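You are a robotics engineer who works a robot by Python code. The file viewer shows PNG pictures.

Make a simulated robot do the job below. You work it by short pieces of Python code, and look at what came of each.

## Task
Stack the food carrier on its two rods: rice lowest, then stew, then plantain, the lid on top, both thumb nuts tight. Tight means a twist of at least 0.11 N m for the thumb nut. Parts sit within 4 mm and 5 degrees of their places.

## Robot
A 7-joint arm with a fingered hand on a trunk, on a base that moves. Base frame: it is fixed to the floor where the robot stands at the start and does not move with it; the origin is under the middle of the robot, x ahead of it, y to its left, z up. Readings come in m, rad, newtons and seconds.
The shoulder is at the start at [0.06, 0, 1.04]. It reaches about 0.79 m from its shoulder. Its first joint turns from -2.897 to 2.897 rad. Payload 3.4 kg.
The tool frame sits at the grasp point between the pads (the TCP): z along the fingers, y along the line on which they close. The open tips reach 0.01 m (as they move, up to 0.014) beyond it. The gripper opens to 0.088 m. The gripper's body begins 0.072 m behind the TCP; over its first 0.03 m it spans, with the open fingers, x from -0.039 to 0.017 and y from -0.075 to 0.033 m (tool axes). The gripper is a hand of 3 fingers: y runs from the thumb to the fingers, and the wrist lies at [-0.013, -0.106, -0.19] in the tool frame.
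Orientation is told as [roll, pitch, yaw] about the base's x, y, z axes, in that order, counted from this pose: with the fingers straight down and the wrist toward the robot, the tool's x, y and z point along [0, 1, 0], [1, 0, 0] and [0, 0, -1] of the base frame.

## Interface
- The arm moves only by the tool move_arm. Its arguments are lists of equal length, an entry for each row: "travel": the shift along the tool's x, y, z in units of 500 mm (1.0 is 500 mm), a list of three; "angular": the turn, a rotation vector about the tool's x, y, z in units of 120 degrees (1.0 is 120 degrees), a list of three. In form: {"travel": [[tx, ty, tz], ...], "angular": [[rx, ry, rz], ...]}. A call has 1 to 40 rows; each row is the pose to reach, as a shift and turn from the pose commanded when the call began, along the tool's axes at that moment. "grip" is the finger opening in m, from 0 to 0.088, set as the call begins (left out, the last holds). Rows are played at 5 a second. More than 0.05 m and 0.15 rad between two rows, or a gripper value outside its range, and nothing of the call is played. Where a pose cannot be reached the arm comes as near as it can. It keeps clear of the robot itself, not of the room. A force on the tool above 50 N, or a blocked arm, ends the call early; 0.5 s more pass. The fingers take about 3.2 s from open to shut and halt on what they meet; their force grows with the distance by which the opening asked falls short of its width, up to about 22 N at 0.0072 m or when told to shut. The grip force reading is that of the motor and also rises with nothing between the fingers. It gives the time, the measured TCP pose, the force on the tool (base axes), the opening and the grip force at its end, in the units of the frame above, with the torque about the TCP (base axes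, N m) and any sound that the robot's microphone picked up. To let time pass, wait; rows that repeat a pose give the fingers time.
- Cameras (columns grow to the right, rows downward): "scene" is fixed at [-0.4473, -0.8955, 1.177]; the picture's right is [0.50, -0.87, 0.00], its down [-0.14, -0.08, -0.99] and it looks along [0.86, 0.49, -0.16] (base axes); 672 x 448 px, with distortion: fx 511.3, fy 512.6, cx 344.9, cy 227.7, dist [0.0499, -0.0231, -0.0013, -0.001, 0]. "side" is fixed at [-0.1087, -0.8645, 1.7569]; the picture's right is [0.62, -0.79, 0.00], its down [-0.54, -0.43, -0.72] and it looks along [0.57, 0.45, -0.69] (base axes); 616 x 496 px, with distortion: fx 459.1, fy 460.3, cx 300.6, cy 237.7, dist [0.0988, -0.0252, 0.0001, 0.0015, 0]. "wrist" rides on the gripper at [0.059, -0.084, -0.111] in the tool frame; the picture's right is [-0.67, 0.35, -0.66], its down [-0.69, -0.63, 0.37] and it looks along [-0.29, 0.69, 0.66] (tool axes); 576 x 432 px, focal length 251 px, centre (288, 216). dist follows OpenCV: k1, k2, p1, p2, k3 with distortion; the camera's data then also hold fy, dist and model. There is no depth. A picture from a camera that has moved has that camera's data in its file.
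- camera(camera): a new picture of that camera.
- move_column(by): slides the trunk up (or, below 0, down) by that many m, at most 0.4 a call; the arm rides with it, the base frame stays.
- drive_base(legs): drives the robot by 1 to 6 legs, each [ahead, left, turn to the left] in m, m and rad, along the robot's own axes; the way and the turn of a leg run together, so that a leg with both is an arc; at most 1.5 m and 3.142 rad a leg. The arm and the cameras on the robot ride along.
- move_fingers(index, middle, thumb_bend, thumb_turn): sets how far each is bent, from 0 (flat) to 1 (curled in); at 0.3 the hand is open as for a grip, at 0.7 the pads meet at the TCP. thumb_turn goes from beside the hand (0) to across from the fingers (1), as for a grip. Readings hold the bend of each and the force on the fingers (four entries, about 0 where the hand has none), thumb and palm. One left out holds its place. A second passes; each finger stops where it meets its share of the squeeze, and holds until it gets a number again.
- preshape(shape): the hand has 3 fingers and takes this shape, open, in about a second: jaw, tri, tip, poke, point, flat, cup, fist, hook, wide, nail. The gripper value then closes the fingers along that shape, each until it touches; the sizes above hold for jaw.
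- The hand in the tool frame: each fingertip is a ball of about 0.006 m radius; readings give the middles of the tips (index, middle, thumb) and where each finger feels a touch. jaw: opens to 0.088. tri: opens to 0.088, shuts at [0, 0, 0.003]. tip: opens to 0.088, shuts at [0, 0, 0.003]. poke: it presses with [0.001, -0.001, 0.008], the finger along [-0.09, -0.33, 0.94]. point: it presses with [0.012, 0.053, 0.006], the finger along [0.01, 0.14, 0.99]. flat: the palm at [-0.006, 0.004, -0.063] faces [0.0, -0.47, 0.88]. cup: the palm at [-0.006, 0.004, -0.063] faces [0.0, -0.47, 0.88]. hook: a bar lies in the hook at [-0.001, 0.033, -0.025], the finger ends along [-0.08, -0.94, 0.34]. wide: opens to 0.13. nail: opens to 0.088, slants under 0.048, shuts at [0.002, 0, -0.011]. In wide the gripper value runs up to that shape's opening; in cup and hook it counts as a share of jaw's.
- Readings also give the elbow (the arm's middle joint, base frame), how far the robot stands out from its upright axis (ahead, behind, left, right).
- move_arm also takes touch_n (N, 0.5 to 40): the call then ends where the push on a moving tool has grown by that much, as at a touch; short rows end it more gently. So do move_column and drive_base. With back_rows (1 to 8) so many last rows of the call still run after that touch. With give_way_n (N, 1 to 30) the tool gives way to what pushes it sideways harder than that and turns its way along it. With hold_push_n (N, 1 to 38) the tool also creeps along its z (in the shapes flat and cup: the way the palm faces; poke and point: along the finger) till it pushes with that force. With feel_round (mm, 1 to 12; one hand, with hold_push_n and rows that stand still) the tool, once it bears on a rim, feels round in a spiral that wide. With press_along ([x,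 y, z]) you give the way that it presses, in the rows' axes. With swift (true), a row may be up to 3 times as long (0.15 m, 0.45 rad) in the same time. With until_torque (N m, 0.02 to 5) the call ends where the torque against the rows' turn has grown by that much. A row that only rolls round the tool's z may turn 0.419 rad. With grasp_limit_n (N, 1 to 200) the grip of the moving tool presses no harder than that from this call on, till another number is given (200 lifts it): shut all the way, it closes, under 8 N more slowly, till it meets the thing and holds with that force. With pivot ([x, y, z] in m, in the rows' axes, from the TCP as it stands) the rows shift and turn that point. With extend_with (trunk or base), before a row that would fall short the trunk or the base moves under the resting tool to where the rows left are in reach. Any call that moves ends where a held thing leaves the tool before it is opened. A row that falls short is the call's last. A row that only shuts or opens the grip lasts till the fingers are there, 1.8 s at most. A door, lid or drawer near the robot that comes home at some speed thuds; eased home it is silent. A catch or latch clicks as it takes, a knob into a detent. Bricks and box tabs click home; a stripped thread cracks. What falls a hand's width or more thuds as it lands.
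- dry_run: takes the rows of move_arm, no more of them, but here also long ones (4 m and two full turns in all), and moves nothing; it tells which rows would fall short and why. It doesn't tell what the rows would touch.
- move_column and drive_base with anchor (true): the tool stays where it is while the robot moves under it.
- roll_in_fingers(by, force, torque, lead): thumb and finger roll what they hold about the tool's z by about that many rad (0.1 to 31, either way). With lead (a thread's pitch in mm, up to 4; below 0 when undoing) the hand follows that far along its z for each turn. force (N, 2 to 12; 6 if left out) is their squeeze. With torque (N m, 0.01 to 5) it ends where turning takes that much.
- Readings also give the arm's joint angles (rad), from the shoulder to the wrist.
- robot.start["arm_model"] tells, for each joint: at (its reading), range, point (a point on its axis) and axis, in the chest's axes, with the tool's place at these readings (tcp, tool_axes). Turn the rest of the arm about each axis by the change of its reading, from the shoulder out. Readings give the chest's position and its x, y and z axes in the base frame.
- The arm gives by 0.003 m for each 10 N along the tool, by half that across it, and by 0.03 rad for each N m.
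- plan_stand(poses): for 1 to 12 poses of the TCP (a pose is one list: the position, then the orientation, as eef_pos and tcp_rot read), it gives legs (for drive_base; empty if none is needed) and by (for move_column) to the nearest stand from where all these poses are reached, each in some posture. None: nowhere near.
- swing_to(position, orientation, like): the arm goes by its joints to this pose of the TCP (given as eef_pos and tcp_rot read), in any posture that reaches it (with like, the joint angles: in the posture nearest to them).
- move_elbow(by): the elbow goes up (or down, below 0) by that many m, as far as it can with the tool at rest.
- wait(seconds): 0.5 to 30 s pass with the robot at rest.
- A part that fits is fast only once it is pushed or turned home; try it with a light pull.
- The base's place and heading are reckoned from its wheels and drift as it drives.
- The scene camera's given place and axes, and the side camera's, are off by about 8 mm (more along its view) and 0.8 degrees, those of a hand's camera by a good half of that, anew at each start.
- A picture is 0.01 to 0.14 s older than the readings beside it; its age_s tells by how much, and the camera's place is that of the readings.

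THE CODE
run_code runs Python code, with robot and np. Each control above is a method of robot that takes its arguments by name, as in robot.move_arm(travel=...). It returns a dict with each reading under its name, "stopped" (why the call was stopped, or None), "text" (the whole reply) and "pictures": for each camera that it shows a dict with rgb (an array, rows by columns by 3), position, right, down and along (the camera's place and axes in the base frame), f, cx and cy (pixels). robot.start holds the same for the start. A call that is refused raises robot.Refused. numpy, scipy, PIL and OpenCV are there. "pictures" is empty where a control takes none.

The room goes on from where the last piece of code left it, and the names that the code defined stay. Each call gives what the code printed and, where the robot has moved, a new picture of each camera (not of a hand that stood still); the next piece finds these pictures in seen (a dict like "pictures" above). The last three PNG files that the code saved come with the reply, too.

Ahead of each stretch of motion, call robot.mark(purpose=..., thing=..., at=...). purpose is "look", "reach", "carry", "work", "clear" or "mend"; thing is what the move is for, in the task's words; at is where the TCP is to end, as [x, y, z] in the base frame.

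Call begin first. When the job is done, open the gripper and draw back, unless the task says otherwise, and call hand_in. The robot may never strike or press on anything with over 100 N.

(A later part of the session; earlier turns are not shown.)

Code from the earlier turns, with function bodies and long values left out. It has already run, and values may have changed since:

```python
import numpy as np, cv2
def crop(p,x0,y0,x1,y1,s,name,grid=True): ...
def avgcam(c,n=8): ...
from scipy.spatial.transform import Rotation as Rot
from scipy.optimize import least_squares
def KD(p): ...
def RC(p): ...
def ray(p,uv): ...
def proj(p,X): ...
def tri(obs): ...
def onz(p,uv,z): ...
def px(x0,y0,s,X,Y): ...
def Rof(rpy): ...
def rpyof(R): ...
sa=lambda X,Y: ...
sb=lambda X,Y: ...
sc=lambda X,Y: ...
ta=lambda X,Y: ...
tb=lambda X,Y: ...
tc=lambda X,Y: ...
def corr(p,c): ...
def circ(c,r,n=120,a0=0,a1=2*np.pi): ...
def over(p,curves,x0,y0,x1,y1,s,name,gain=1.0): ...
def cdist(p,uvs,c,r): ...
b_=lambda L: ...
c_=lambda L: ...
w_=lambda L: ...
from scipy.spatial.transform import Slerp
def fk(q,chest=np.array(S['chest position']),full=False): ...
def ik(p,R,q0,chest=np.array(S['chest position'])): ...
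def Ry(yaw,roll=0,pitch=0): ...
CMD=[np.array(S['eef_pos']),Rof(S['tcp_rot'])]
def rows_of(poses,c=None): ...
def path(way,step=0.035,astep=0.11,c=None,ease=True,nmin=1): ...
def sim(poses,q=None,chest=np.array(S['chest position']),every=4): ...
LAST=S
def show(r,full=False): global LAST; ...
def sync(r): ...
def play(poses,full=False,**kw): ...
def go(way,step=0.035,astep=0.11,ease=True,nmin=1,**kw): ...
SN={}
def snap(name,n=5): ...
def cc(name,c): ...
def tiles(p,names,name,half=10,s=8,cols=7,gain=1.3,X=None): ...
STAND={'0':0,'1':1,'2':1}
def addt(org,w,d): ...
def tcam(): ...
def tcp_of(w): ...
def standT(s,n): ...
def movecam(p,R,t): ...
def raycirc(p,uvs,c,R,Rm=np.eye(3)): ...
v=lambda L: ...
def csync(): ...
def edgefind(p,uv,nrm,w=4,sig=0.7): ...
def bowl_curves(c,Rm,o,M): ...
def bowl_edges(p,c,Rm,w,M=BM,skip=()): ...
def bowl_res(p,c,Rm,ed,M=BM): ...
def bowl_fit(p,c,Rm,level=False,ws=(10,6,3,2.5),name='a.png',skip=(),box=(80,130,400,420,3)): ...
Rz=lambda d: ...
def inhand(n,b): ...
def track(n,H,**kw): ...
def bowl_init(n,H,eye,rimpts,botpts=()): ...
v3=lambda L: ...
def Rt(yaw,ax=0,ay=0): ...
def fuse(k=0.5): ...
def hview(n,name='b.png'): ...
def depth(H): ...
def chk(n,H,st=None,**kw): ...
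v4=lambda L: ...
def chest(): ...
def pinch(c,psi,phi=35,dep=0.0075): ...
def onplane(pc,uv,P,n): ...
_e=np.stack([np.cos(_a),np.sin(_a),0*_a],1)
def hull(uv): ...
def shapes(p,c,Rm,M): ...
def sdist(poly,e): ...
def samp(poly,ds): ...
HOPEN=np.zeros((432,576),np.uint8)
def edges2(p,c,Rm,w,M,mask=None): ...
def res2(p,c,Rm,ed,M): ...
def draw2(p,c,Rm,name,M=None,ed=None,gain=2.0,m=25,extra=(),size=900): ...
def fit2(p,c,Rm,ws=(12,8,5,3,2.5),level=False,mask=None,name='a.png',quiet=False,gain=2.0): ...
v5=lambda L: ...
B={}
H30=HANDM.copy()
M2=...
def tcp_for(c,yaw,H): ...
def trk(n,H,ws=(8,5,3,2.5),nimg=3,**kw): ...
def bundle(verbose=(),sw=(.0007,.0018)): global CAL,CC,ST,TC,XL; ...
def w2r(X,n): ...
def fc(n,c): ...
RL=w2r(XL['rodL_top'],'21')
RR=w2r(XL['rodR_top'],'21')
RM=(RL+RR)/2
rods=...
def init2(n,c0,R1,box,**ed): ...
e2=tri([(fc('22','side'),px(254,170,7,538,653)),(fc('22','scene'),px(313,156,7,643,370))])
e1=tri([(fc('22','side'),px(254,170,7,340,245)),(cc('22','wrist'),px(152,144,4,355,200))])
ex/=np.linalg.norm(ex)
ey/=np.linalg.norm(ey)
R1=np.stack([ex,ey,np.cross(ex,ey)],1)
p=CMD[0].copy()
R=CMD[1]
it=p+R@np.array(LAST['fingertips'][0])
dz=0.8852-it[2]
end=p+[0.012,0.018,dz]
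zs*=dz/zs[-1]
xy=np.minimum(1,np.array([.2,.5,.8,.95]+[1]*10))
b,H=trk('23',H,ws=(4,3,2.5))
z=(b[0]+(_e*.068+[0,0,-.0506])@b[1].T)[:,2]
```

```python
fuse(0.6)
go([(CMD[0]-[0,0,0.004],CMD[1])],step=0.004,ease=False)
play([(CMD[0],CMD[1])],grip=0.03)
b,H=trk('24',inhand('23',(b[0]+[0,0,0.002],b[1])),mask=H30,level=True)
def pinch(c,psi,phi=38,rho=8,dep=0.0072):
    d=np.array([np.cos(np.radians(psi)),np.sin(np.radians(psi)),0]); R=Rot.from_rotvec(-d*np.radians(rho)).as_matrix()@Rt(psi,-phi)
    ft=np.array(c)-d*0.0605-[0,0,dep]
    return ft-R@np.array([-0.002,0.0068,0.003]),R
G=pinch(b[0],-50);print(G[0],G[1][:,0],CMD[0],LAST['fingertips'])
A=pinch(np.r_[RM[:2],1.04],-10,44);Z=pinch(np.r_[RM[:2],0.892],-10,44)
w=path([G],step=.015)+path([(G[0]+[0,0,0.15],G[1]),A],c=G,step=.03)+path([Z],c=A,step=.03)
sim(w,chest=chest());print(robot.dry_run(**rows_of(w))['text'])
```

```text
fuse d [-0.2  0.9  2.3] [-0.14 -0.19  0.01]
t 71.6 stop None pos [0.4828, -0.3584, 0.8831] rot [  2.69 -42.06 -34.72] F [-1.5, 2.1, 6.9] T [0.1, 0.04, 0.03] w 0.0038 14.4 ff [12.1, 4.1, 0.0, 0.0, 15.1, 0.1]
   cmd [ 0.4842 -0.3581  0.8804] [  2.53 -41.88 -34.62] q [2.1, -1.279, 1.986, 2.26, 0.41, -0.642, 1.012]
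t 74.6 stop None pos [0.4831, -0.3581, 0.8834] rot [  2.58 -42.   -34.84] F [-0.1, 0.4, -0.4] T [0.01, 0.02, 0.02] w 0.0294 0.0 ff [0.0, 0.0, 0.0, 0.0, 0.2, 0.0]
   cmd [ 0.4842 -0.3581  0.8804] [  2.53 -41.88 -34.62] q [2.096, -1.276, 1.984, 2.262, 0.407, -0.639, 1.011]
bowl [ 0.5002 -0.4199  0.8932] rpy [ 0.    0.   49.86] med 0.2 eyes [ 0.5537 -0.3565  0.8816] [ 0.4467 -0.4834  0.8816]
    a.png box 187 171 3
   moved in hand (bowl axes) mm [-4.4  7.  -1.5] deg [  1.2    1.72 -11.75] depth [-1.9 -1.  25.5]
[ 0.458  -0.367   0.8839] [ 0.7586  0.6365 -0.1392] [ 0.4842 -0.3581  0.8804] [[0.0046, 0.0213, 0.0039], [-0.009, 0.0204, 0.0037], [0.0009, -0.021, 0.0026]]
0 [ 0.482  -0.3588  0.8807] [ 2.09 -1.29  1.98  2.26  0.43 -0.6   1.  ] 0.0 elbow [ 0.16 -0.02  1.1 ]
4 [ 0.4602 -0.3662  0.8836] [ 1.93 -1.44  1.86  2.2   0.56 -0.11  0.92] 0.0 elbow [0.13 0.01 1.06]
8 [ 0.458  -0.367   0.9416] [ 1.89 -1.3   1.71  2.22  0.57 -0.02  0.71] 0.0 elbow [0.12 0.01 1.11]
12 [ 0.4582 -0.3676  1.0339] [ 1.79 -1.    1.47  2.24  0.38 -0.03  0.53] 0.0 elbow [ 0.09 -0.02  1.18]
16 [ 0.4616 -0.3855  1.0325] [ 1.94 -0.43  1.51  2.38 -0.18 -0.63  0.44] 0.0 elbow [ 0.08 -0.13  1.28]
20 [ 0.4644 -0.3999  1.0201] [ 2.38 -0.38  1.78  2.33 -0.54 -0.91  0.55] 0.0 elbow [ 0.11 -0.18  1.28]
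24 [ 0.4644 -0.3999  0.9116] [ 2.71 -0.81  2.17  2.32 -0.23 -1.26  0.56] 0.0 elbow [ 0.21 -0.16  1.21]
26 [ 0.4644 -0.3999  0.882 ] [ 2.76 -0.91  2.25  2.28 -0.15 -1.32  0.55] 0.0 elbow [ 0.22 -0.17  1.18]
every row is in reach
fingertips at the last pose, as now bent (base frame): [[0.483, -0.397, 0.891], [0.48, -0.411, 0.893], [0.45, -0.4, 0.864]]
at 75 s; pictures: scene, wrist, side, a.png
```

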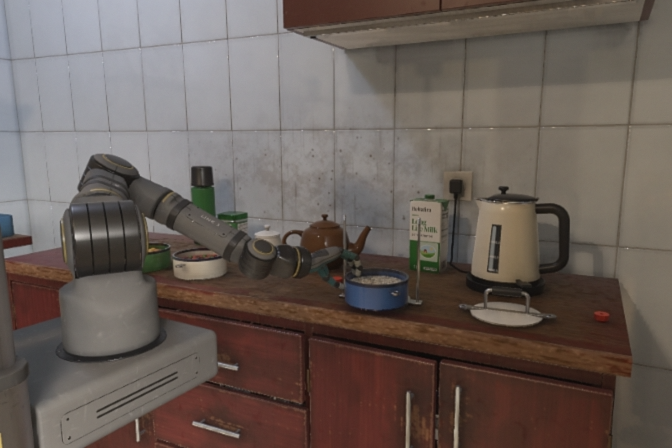

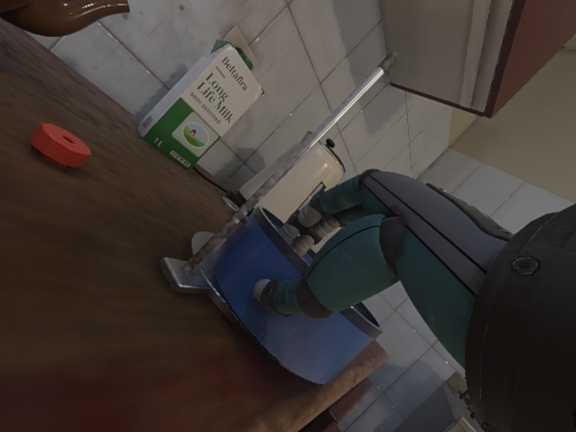

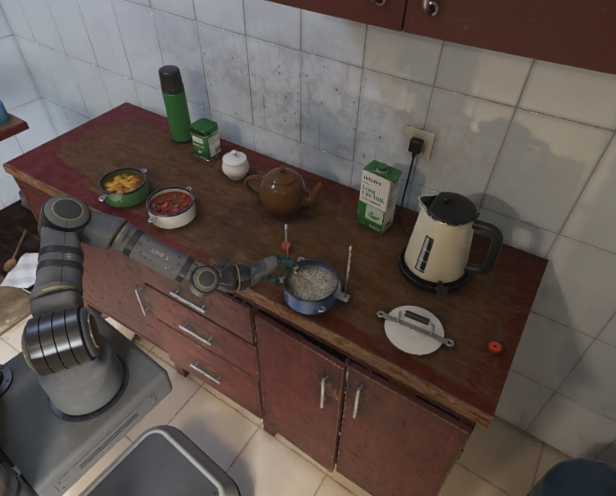

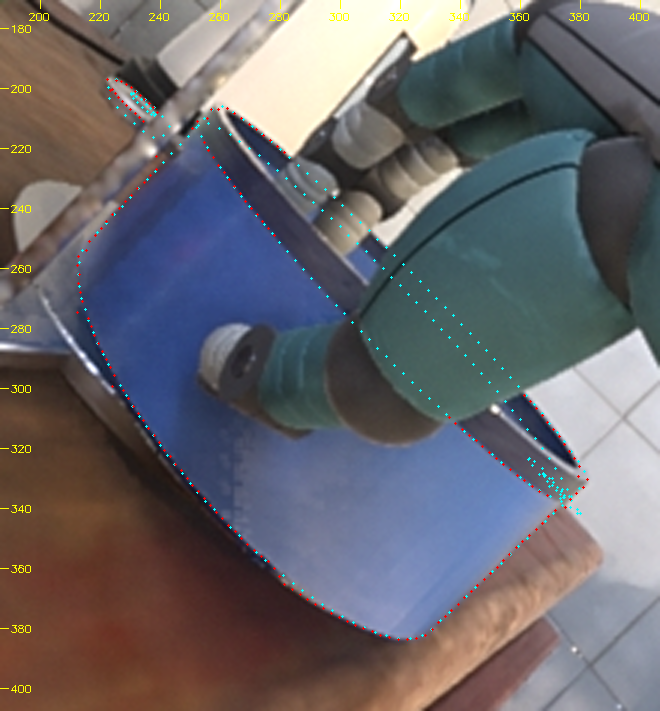

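```python
fuse(0.9)
bc=CMD[0]+CMD[1]@H[0]; bc[2]=0.893; print(bc)
G=pinch(bc,-62);G1=pinch(bc,-67); 
robot.mark(purpose='reach',thing='rice bowl',at=list(map(float,G[0])))
mid=((CMD[0]+G[0])/2+[0,0.004,0],Slerp([0,1],Rot.from_matrix([CMD[1],G[1]]))(0.6).as_matrix())
go([mid,G],step=0.01,astep=0.08)
b,H=trk('25',inhand('24',b) if 0 else (CMD[1].T@(bc-CMD[0]),CMD[1].T@b[1]),mask=H30,level=True,name='b.png')
tb=(np.array(LAST['fingertips'])-H[0])@H[1];print(tb,np.hypot(tb[:,0],tb[:,1]));print('ideal',G[1].T@(bc-G[0]),H[0])
```

```text
fuse d [-0.5 -0.3  3.1] [ 0.02 -0.13 -0.13]
[ 0.4996 -0.4196  0.893 ]
t 77.4 stop None pos [0.4697, -0.3586, 0.8788] rot [-10.2  -37.3  -55.29] F [-0.5, 0.6, -0.4] T [-0.04, 0.01, -0.03] w 0.0302 0.1 ff [0.0, 0.1, 0.0, 0.1, 0.1, 0.0]
   cmd [ 0.4694 -0.359   0.8837] [-10.11 -37.57 -55.79] q [2.157, -1.065, 2.147, 1.97, 2.039, -0.539, -0.771]
bowl [ 0.4992 -0.4192  0.8934] rpy [ 0.   0.  52.1] med 0.16 eyes [ 0.5501 -0.3537  0.8817] [ 0.4482 -0.4847  0.8817]
    b.png box 161 120 3
   moved in hand (bowl axes) mm [-0.7  1.5  5.2] deg [-0.27  0.04  1.84] depth [ 4.9  3.4 29.7]
[[ 0.0272  0.0399 -0.0049]
 [ 0.0151  0.0461 -0.0034]
 [ 0.0342  0.0758 -0.0297]] [0.0483 0.0485 0.0832]
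ideal [-0.003   0.0589  0.0346] [-0.0049  0.061   0.03  ]
at 77 s; pictures: scene, wrist, side, b.png
```

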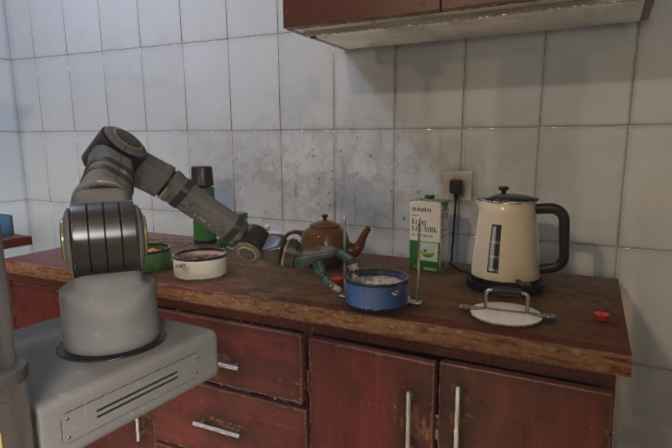

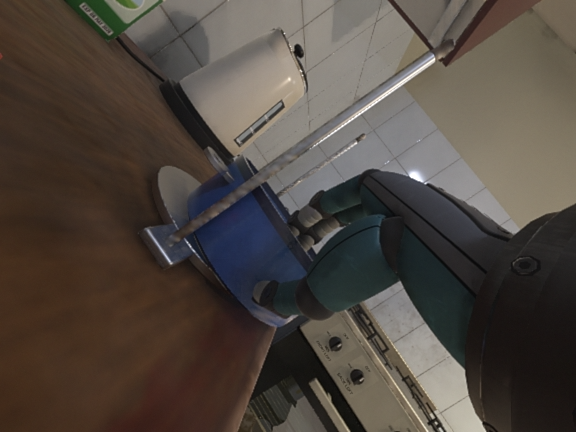

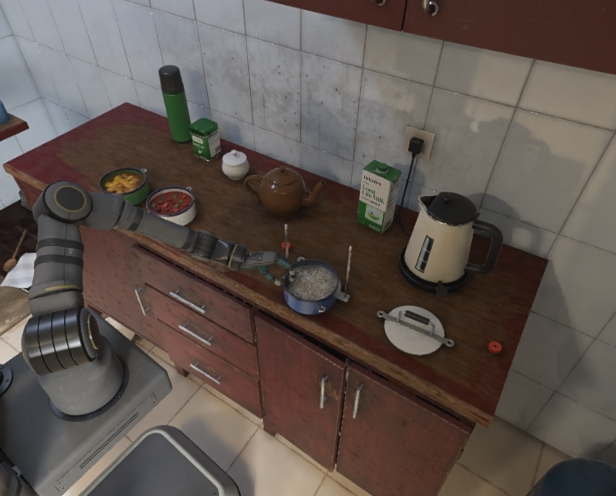

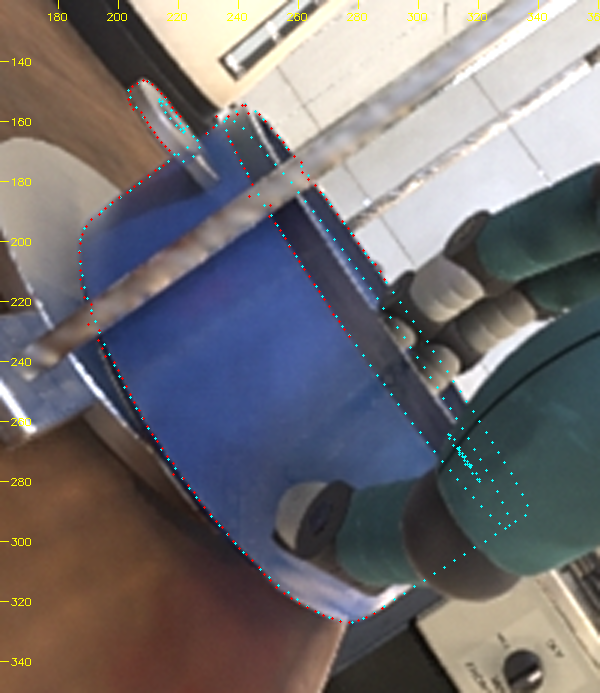

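```python
fuse(0.85)
play([G,G,G,G,G,G,G],grip=0.0,full=True)
b,H=trk('26',(CMD[1].T@(bc-CMD[0]),CMD[1].T@b[1]),name='b.png')
robot.mark(purpose='carry',thing='rice bowl',at=[0.464,-0.40,0.883])
go([(CMD[0]+[0,0.002,0.025],CMD[1]@Rot.from_euler('x',-3,degrees=True).as_matrix())],step=0.006,full=True)
b,H=trk('27',H,ws=(12,8,5,3,2.5))
```

```text
fuse d [ 0.5  0.1 -4.7] [0.19 0.2  0.42]
clock: 79.3
eef_pos: [0.4701, -0.3602, 0.8842]
tcp_rot: [-0.177, -0.65, -0.978]
ft_force: [-0.6, -0.5, 3.5]
mean force: [0.19, -0.54, 1.43]
wrist_torque: [0.11, -0.03, -0.06]
gripper_width: 0.003
gripper_force: 9.4
shape: jaw
bend: [0.69, 0.71, 0.66, 1.0]
finger forces: [8.9, 0.5, 0.0, 0.0, 6.2, 0.1]
fingertips: [[0.0059, 0.0049, 0.0043], [-0.0097, 0.0045, 0.0023], [0.0, -0.0103, 0.002]]
touch: [[0.0075, 0.0084, -0.0095], [-0.0103, -0.0001, -0.0013], [0.0006, -0.0062, 0.0042]]
joint angles: [2.164, -1.044, 2.147, 1.965, 2.049, -0.557, -0.796]
elbow: [0.1652, -0.0473, 1.1543]
joints allow a turn about the tool's z of: [1.745, -0.349]
trunk travel left (down, up): [-0.514, 0.076]
robot x, y, heading: [-0.0528, -0.2274, -0.005]
stands out: [0.542, 0.272, 0.282, 0.281]
chest position: [-0.0512, -0.2227, 1.0412]
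chest axes: [[1.0, -0.0059, 0.0004], [0.0059, 1.0, -0.0008], [-0.0004, 0.0008, 1.0]]
bowl [ 0.4993 -0.4186  0.893 ] rpy [-0.19  0.15 53.49] med 0.14 eyes [ 0.5487 -0.352   0.8812] [ 0.45   -0.4854  0.8816]
    b.png box 154 125 3
   moved in hand (bowl axes) mm [ 1.2  1.4 -0. ] deg [-0.36  0.11  1.67] depth [10.1  6.5 16.6]
clock: 81.1
eef_pos: [0.4688, -0.3589, 0.9057]
tcp_rot: [-0.193, -0.697, -0.959]
ft_force: [-0.6, -3.0, -5.6]
wrist_torque: [0.2, 0.24, -0.1]
gripper_width: 0.0016
gripper_force: 22.1
shape: jaw
bend: [0.71, 0.7, 0.65, 1.0]
finger forces: [16.1, 5.2, 0.0, 0.0, 20.7, 0.1]
fingertips: [[0.0052, 0.0022, 0.0026], [-0.0075, 0.0061, 0.0039], [-0.0039, -0.01, 0.0008]]
touch: [[0.0053, 0.0046, -0.0074], [-0.0106, 0.0044, 0.0006], [-0.0024, -0.0082, 0.0056]]
joint angles: [2.114, -1.025, 2.103, 1.99, 2.021, -0.581, -0.798]
elbow: [0.1555, -0.0447, 1.1597]
joints allow a turn about the tool's z of: [1.745, -0.349]
trunk travel left (down, up): [-0.514, 0.076]
robot x, y, heading: [-0.0528, -0.2274, -0.005]
stands out: [0.54, 0.272, 0.282, 0.281]
chest position: [-0.0506, -0.2229, 1.0412]
chest axes: [[1.0, -0.0059, -0.0002], [0.0059, 1.0, -0.0005], [0.0002, 0.0005, 1.0]]
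bowl [ 0.5059 -0.4167  0.9168] rpy [-5.28 -0.39 64.17] med 0.8 eyes [ 0.543  -0.3424  0.9058] [ 0.4707 -0.4918  0.9046]
    a.png box 150 123 4
   moved in hand (bowl axes) mm [ 3.7 -4.  -1.2] deg [-3.02 -2.62  9.9 ] depth [ 7.7  3.9 11.5]
at 81 s; pictures: scene, wrist, side, b.png, a.png
```

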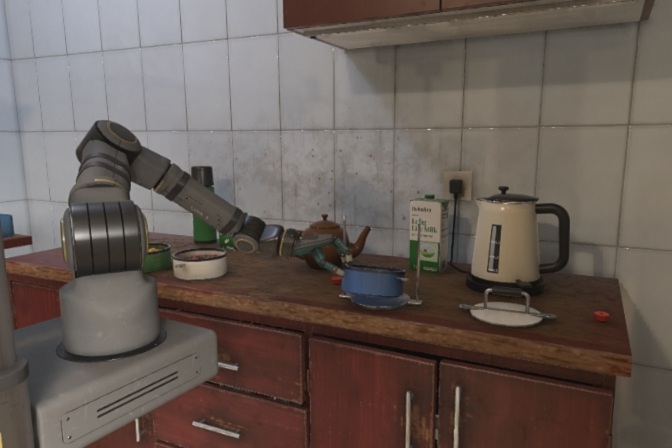

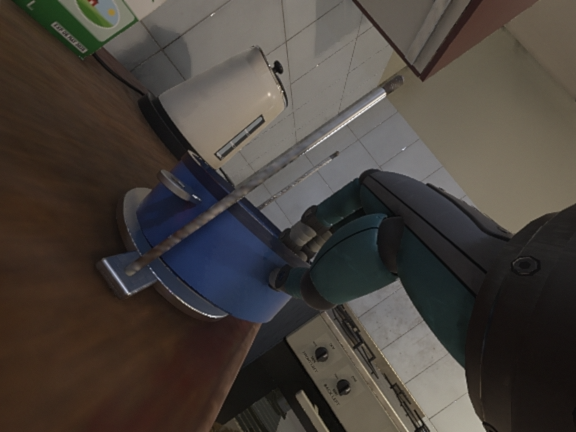

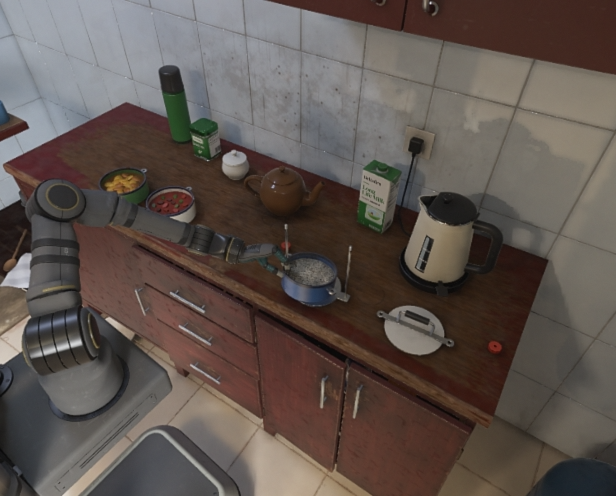

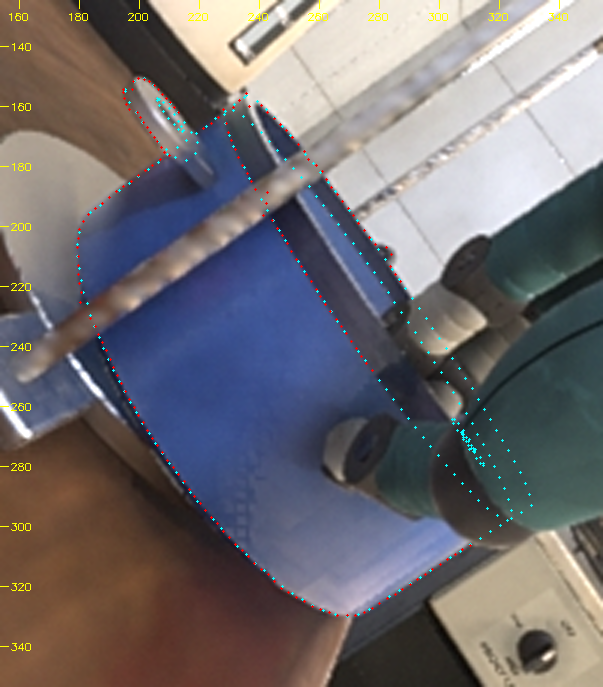

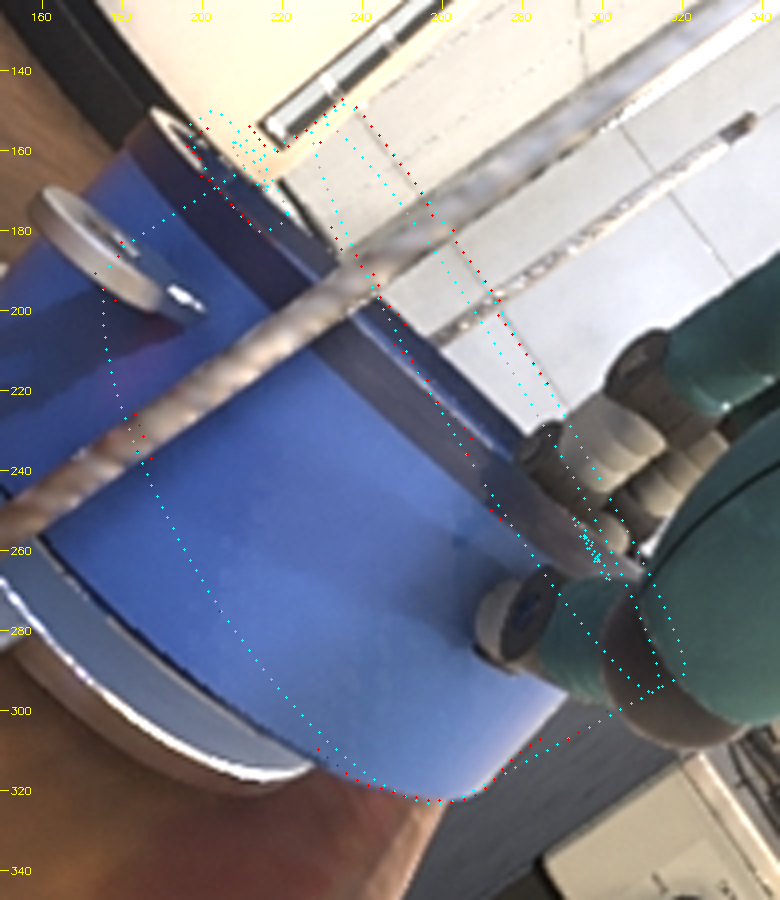

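```python
H=init2('27',[0.52,-0.40,0.915],Rz(78),(150,123,4),body=[(158,107),(300,215),(440,360),(510,445),(100,190),(40,535),(160,655),(310,767),(430,800),(520,745)],eye=[(28,205),(48,186),(120,228),(80,270),(140,310)],band=[(160,205),(330,375),(480,520)])
b,H=trk('27',H,ws=(4,3,2.5))
for c,nm in (('side','b.png'),('scene','c.png')): draw2(fc('27',c),*b,nm,gain=1.5,extra=rods(),m=40)
print('rods in bowl',b[1].T@(RL-[0,0,.11]-b[0]),b[1].T@(RR-[0,0,.11]-b[0]))
for n in ['18','19','20','21','22','26','27']:
    Hn=inhand(n,B[n]);r=SN[n]['r']; t=(np.array(r['fingertips'])-Hn[0])@Hn[1]; a=np.arctan2(t[2,1],t[2,0])
    cyl=lambda t:np.c_[(a-np.arctan2(t[:,1],t[:,0]))*67,np.hypot(t[:,0],t[:,1])*1000,t[:,2]*1000].round(1)
    Rl=Rz(np.degrees(a)+180).T@Hn[1].T
    print(n,r['finger forces'],cyl(t).tolist(),'tool x',Rl[:,0].round(2),'tool y',Rl[:,1].round(2))
```

```text
init [ 2.4  1.9 -0.2 -2.7 -2.1 -0.1 -0.7  0.3 -1.1  1.1  0.3  0.2  0.2  0.4  1.   2.  -0.9 -0.2]
bowl [ 0.5193 -0.4031  0.9043] rpy [11.11  3.15 77.77] med 0.25 eyes [ 0.5346 -0.3223  0.8883] [ 0.4994 -0.4843  0.8974]
    a.png box 110 125 3
   moved in hand (bowl axes) mm [2.3 0.9 1.5] deg [1.5  0.59 0.92] depth [ 7.8  6.4 15.5]
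    b.png box 240 212 6
    c.png box 300 224 6
rods in bowl [0.068  0.0214 0.0049] [-0.0837 -0.0452  0.01  ]
18 [13.4, 5.7, 0.0, 0.0, 19.9, 0.1] [[4.1, 64.0, -9.3], [-8.8, 63.4, -9.5], [0.0, 75.0, -14.2]] tool x [-0.04  1.   -0.  ] tool y [0.82 0.03 0.57]
19 [16.6, 9.4, 0.1, 0.1, 25.0, 0.0] [[4.2, 63.7, -8.7], [-11.3, 63.9, -7.7], [0.0, 74.7, -15.5]] tool x [0.1  0.99 0.06] tool y [ 0.75 -0.12  0.65]
20 [17.4, 7.6, 0.0, 0.0, 24.5, 0.0] [[3.1, 63.7, -8.7], [-11.7, 62.9, -9.2], [0.0, 73.1, -16.7]] tool x [-0.08  1.    0.  ] tool y [0.75 0.06 0.65]
21 [16.3, 8.7, 0.1, 0.1, 25.1, 0.0] [[4.3, 62.4, -6.9], [-10.6, 62.3, -7.8], [0.0, 71.8, -15.3]] tool x [-0.01  1.    0.03] tool y [ 0.75 -0.01  0.67]
22 [21.5, 0.0, 0.1, 0.0, 24.5, 0.0] [[1.2, 61.8, -3.8], [-16.2, 56.8, -1.3], [0.0, 74.2, -8.0]] tool x [-0.74  0.65 -0.16] tool y [0.5  0.7  0.51]
26 [8.9, 0.5, 0.0, 0.0, 6.2, 0.1] [[7.8, 59.9, -10.1], [-9.1, 61.6, -6.5], [0.0, 72.9, -16.6]] tool x [-0.    0.99 -0.14] tool y [0.79 0.09 0.6 ]
27 [16.1, 5.2, 0.0, 0.0, 20.7, 0.1] [[5.3, 60.6, -7.8], [-9.2, 62.1, -6.4], [0.0, 72.7, -15.5]] tool x [0.36 0.93 0.04] tool y [ 0.65 -0.27  0.71]
at 81 s; pictures: a.png, b.png, c.png
```

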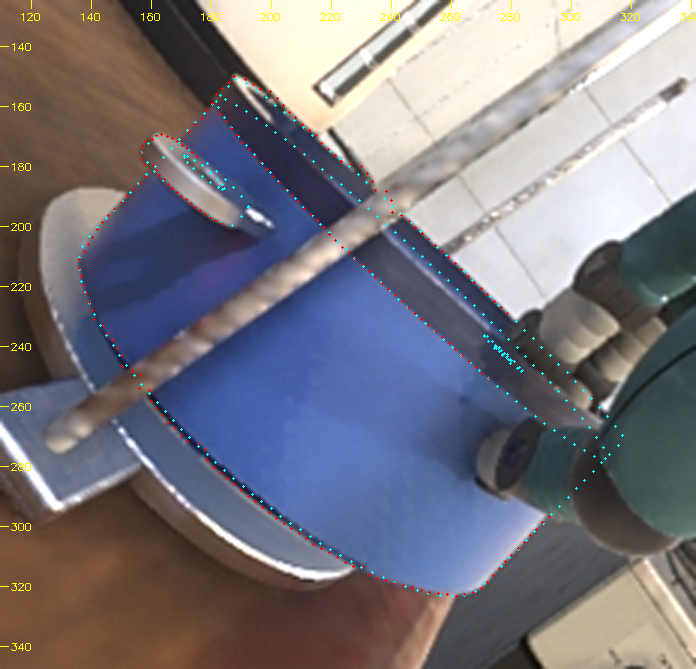

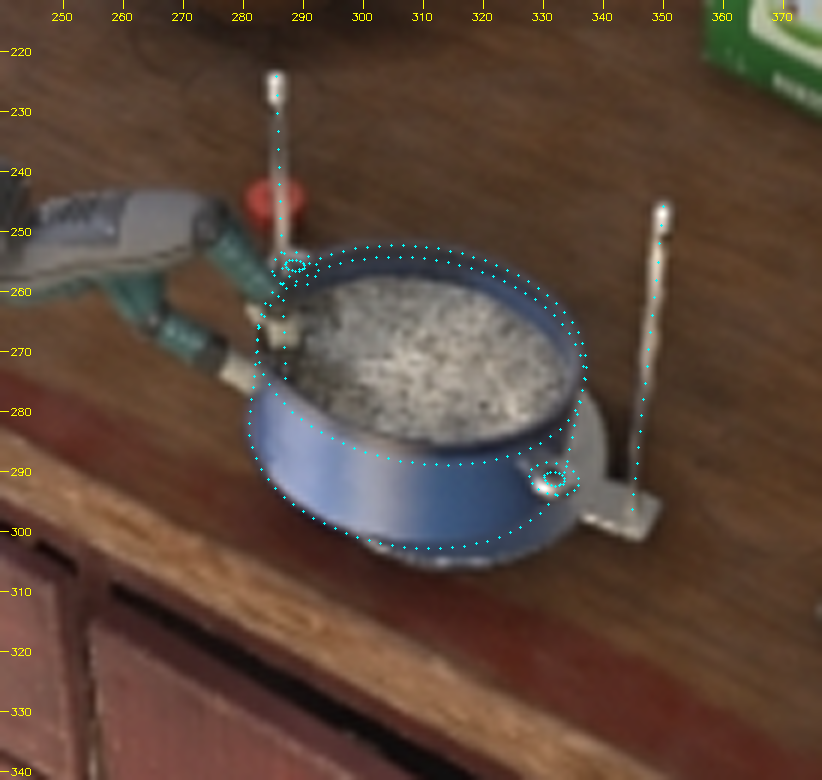

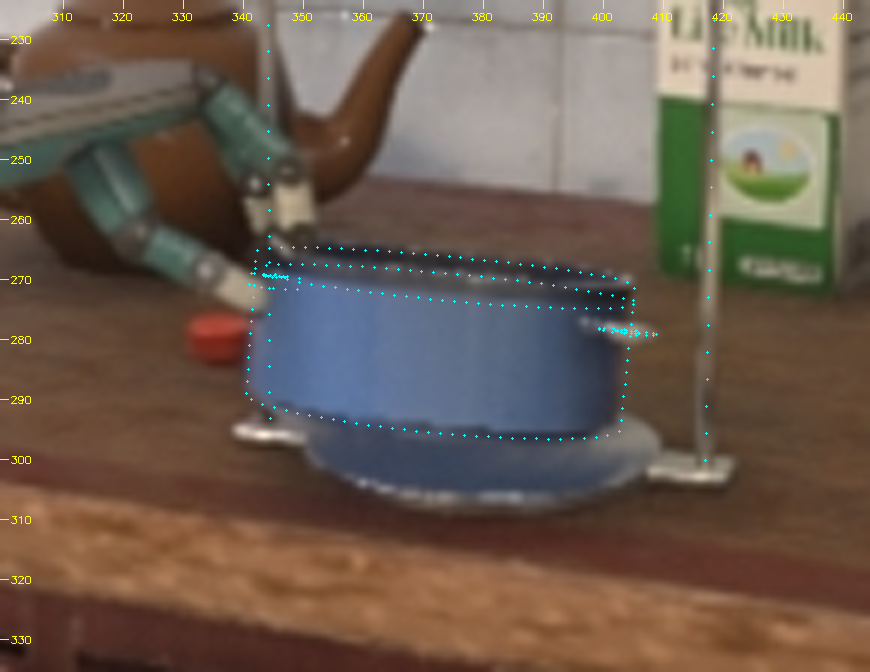

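```python
robot.mark(purpose='mend',thing='rice bowl',at=[0.472,-0.365,0.885])
go([(G[0]+[0.001,-0.004,0.0005],G[1])],step=0.007)
show(robot.move_fingers(index=0.6,middle=0.6,thumb_bend=0.38),True)
b,H=trk('28',(CMD[1].T@(np.array([0.52,-0.408,0.893])-CMD[0]),CMD[1].T@Rz(76)),ws=(16,12,8,5,3,2.5),mask=HOPEN|H30,level=True)
_=draw2(fc('28','side'),*b,'b.png',gain=1.5,extra=rods(),m=40)
```

```text
t 82.7 stop None pos [0.4695, -0.3626, 0.8848] rot [-10.26 -37.87 -55.81] F [-2.2, 2.5, 2.1] T [0.15, -0.02, 0.03] w 0.0016 22.1 ff [21.0, 8.8, 0.0, 0.0, 20.9, 0.0]
   cmd [ 0.4704 -0.363   0.8842] [-10.11 -37.57 -55.79] q [2.164, -1.052, 2.142, 1.965, 2.035, -0.552, -0.78]
clock: 84.0
eef_pos: [0.4704, -0.3634, 0.8828]
tcp_rot: [-0.18, -0.656, -0.974]
ft_force: [0.1, 0.3, 0.3]
mean force: [-0.65, 0.64, 0.57]
wrist_torque: [0.03, -0.02, 0.0]
gripper_width: 0.0442
gripper_force: 0.0
shape: fingers
bend: [0.6, 0.61, 0.39, 0.99]
finger forces: [0.0, 0.1, 0.1, 0.0, 0.0, 0.0]
fingertips: [[0.0054, 0.0163, 0.003], [-0.0092, 0.0167, 0.0028], [-0.0012, -0.0421, 0.002]]
joint angles: [2.168, -1.056, 2.143, 1.965, 2.035, -0.548, -0.78]
elbow: [0.1647, -0.0485, 1.1548]
trunk travel left (down, up): [-0.514, 0.076]
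robot x, y, heading: [-0.0528, -0.2274, -0.005]
stands out: [0.548, 0.272, 0.282, 0.281]
chest position: [-0.0503, -0.2233, 1.0419]
chest axes: [[1.0, -0.0059, 0.0002], [0.0059, 1.0, -0.0008], [-0.0002, 0.0008, 1.0]]
bowl [ 0.5218 -0.4064  0.8934] rpy [ 0.    0.   78.63] med 0.18 eyes [ 0.5382 -0.325   0.8817] [ 0.5054 -0.4877  0.8817]
    a.png box 125 101 3
   moved in hand (bowl axes) mm [ 2.5 -0.6  0.8] deg [-0.02 -0.11  2.75] depth [ 2.8  0.4 36.7]
    b.png box 244 212 6
at 84 s; pictures: scene, wrist, side, a.png, b.png
```

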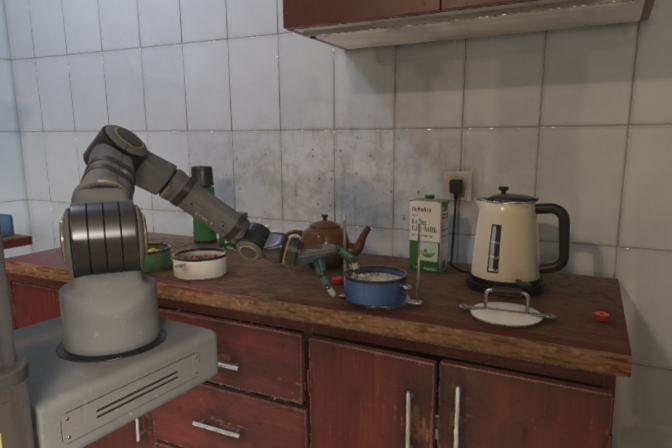

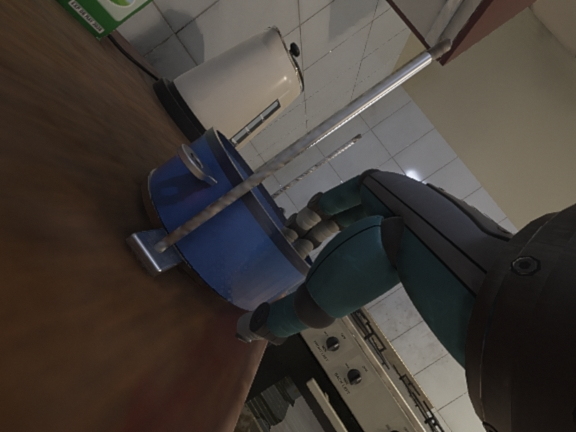

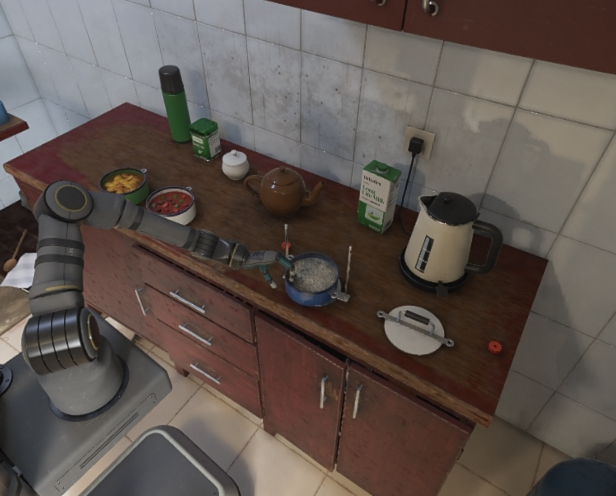

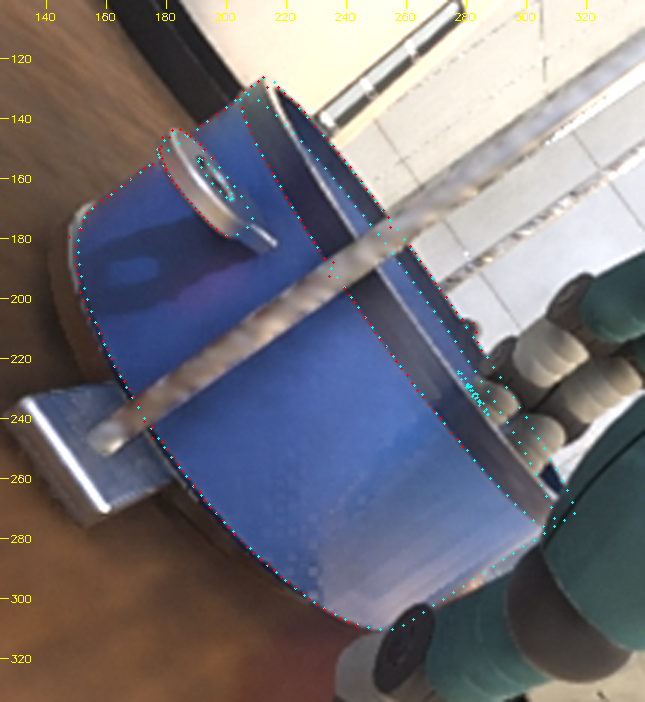

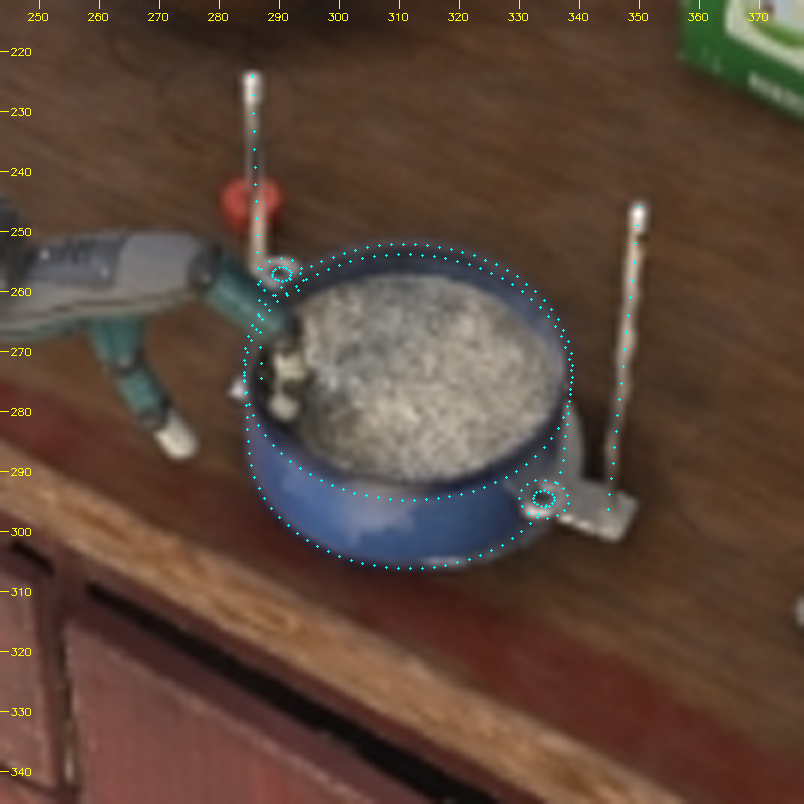

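```python
bc=np.array([0.5218,-0.4064,0.8932])
dv=lambda a:np.array([np.cos(np.radians(a)),np.sin(np.radians(a)),0])
robot.mark(purpose='reach',thing='rice bowl',at=[0.479,-0.369,0.884])
R=Rt(-40,-45)
go([(bc-dv(-40)*0.052+R[:,0]*0.002+[0,0,-0.001],R)],step=0.008,astep=0.08)
show(robot.move_fingers(index=0.8,middle=0.78),True)
HM3=H30.copy();cv2.fillPoly(HM3,[np.array([(228,330),(245,295),(300,270),(340,300),(330,335),(245,348)])],1)
b,H=trk('29',(CMD[1].T@(bc-CMD[0]),CMD[1].T@b[1]),mask=HM3,level=True)
def cyl(H,r=None):
    r=r or LAST; t=(np.array(r['fingertips'])-H[0])@H[1]; a=np.arctan2(t[2,1],t[2,0]); Rl=Rz(np.degrees(a)+180).T@H[1].T
    print('   tips s,r,z',np.c_[(a-np.arctan2(t[:,1],t[:,0]))*67,np.hypot(t[:,0],t[:,1])*1000,t[:,2]*1000].round(1).tolist(),'tool x',Rl[:,0].round(2),'y',Rl[:,1].round(2),r['finger forces'])
cyl(H);hview('29')
```

```text
t 86.1 stop None pos [0.4839, -0.3727, 0.8902] rot [ -0.06 -44.98 -40.05] F [-0.6, 0.2, -0.3] T [-0.01, 0.0, -0.02] w 0.0447 0.0 ff [0.1, 0.0, 0.1, 0.0, 0.0, 0.1]
   cmd [ 0.4833 -0.3714  0.8922] [ -0. -45. -40.] q [2.173, -1.124, 2.086, 2.21, 0.77, -0.628, 0.536]
clock: 87.5
eef_pos: [0.4849, -0.3717, 0.8908]
tcp_rot: [-0.002, -0.784, -0.697]
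ft_force: [1.9, -1.3, 0.0]
mean force: [0.69, -0.21, -0.36]
wrist_torque: [0.02, 0.01, -0.04]
gripper_width: 0.0205
gripper_force: 1.4
shape: fingers
bend: [0.8, 0.78, 0.43, 0.99]
finger forces: [2.8, 0.0, 0.0, 0.0, 0.6, 0.1]
fingertips: [[0.0028, -0.0102, -0.0119], [-0.0089, -0.0056, -0.0107], [-0.0012, -0.0421, 0.002]]
touch: [[0.0032, -0.0134, -0.0158], -, [0.0002, -0.0374, 0.0069]]
joint angles: [2.175, -1.126, 2.086, 2.208, 0.77, -0.628, 0.536]
elbow: [0.1727, -0.0408, 1.1382]
trunk travel left (down, up): [-0.514, 0.076]
robot x, y, heading: [-0.0528, -0.2274, -0.005]
stands out: [0.549, 0.272, 0.282, 0.281]
chest position: [-0.0501, -0.2236, 1.0417]
chest axes: [[1.0, -0.0059, -0.0001], [0.0059, 1.0, -0.0006], [0.0001, 0.0006, 1.0]]
bowl [ 0.5189 -0.4046  0.8934] rpy [ 0.    0.   78.84] med 0.12 eyes [ 0.535  -0.3231  0.8818] [ 0.5028 -0.486   0.8818]
    a.png box 131 151 3
   moved in hand (bowl axes) mm [2.6 4.9 2.1] deg [-0.18  0.02  0.36] depth [ 1.7 -0.7 34.1]
   tips s,r,z [[4.5, 62.3, -1.7], [-8.6, 58.4, 0.7], [0.0, 75.0, -34.1]] tool x [-0.01  1.   -0.  ] y [0.71 0.01 0.71] [2.8, 0.0, 0.0, 0.0, 0.6, 0.1]
at 88 s; pictures: scene, wrist, side, a.png, b.png
```

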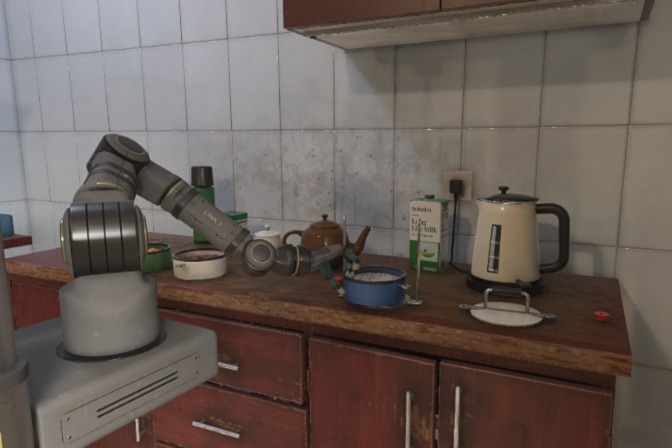

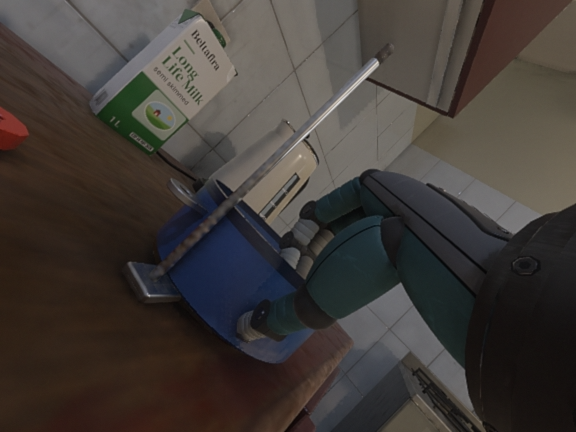

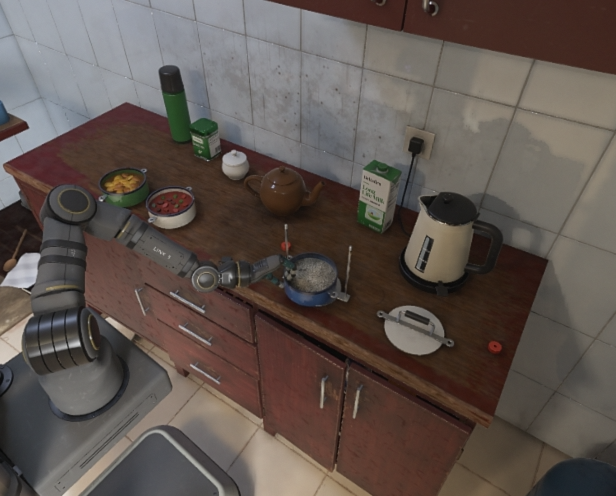

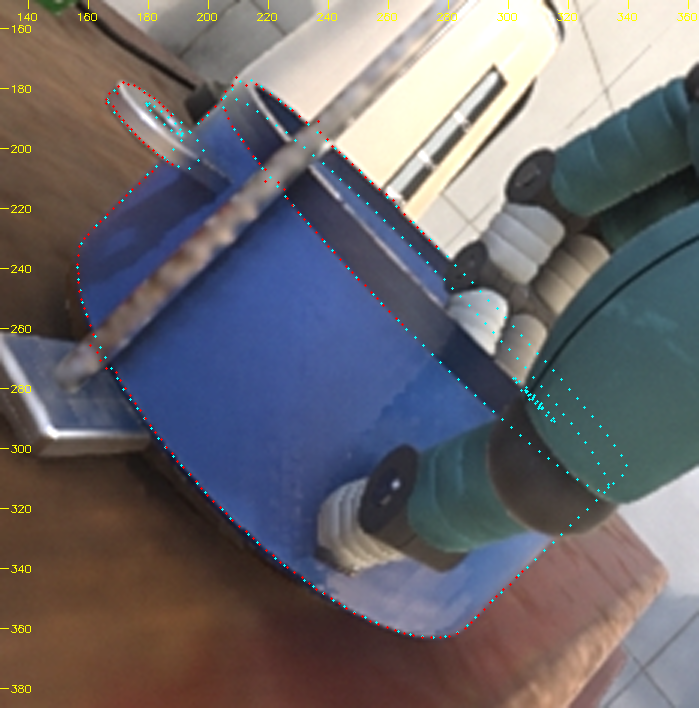

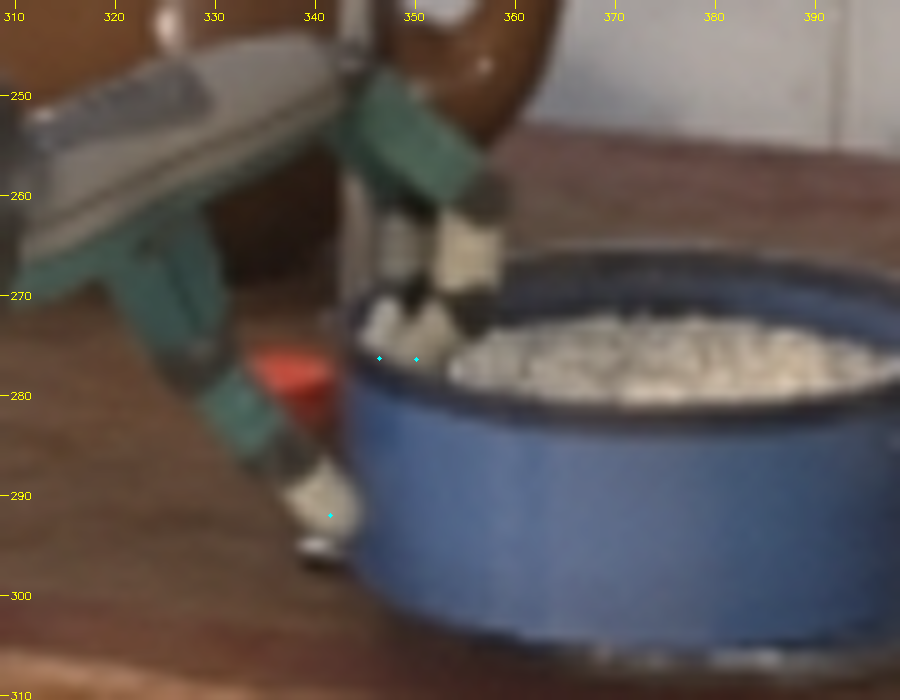

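```python
def hook(c,psi,phi=45,rho=2):
    d=dv(psi); R=Rot.from_rotvec(-d*np.radians(rho)).as_matrix()@Rt(psi,-phi)
    return np.array(c)-d*0.0525+R[:,0]*0.003-[0,0,0.0098],R
show(robot.move_fingers(index=0.74,middle=0.74));print(LAST['fingertips'])
fuse(0.5)
bc=CMD[0]+CMD[1]@H[0];print(bc); bc[2]=(bc[2]+0.8932)/2
G=hook(bc,-40); go([G],step=0.005)
show(robot.move_fingers(index=0.78,middle=0.78,thumb_bend=0.51),True)
b,H=trk('30',(CMD[1].T@(bc-CMD[0]),CMD[1].T@b[1]),mask=HM3,name='c.png');cyl(H);hview('30')
```

```text
t 89.0 stop None pos [0.4831, -0.3715, 0.8917] rot [ -0.11 -44.92 -39.94] F [-0.8, 0.6, -0.3] T [0.02, 0.01, -0.01] w 0.0261 0.3 ff [0.0, 0.0, 0.0, 0.0, 0.4, 0.0]
   cmd [ 0.4833 -0.3714  0.8922] [ -0. -45. -40.] q [2.171, -1.124, 2.086, 2.211, 0.768, -0.628, 0.536]
[[0.0052, -0.0019, -0.0022], [-0.008, -0.0009, -0.0034], [-0.0005, -0.043, 0.0023]]
   fuse d [ 0.3  0.3 -0.9] [-0.05  0.15 -0.06]
[ 0.5177 -0.4028  0.8948]
t 90.3 stop None pos [0.4787, -0.3675, 0.8853] rot [ -2.46 -44.92 -38.22] F [0.5, 0.8, 2.2] T [-0.03, -0.01, 0.02] w 0.0258 0.9 ff [1.8, 0.1, 0.1, 0.1, 0.1, 0.0]
   cmd [ 0.4794 -0.3667  0.8841] [ -2.83 -44.97 -38.  ] q [2.147, -1.152, 2.093, 2.218, 0.806, -0.623, 0.513]
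clock: 91.5
eef_pos: [0.4791, -0.3666, 0.8847]
tcp_rot: [-0.041, -0.781, -0.671]
ft_force: [-2.3, -0.1, 4.2]
mean force: [-0.57, 0.27, 3.21]
wrist_torque: [0.17, 0.11, 0.05]
gripper_width: 0.0135
gripper_force: 10.8
shape: fingers
bend: [0.75, 0.78, 0.52, 1.0]
finger forces: [5.7, 6.4, 0.0, 0.0, 9.5, 0.0]
fingertips: [[0.004, -0.004, -0.0032], [-0.0085, -0.0048, -0.0101], [0.0014, -0.0315, 0.0037]]
touch: [[0.0072, -0.0051, 0.0029], [-0.0076, -0.0069, -0.0117], [0.0015, -0.0274, 0.0071]]
joint angles: [2.147, -1.145, 2.091, 2.222, 0.799, -0.621, 0.515]
elbow: [0.1687, -0.0365, 1.1356]
trunk travel left (down, up): [-0.514, 0.076]
robot x, y, heading: [-0.0528, -0.2274, -0.005]
stands out: [0.543, 0.272, 0.282, 0.281]
chest position: [-0.0506, -0.2236, 1.0421]
chest axes: [[1.0, -0.0058, 0.0007], [0.0058, 1.0, -0.0009], [-0.0007, 0.0009, 1.0]]
bowl [ 0.5176 -0.4041  0.8929] rpy [-0.09  0.09 77.87] med 0.15 eyes [ 0.535  -0.3229  0.8812] [ 0.5002 -0.4852  0.8814]
    c.png box 140 142 3
   moved in hand (bowl axes) mm [ 0.5 -0.9 -1.4] deg [-0.18  0.45 -0.96] depth [ 8.8  4.1 32.9]
   tips s,r,z [[4.5, 58.5, -8.8], [-9.1, 63.9, -4.1], [0.0, 72.9, -32.9]] tool x [-0.04  1.   -0.03] y [0.71 0.05 0.7 ] [5.7, 6.4, 0.0, 0.0, 9.5, 0.0]
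at 92 s; pictures: scene, wrist, side, c.png, b.png
```

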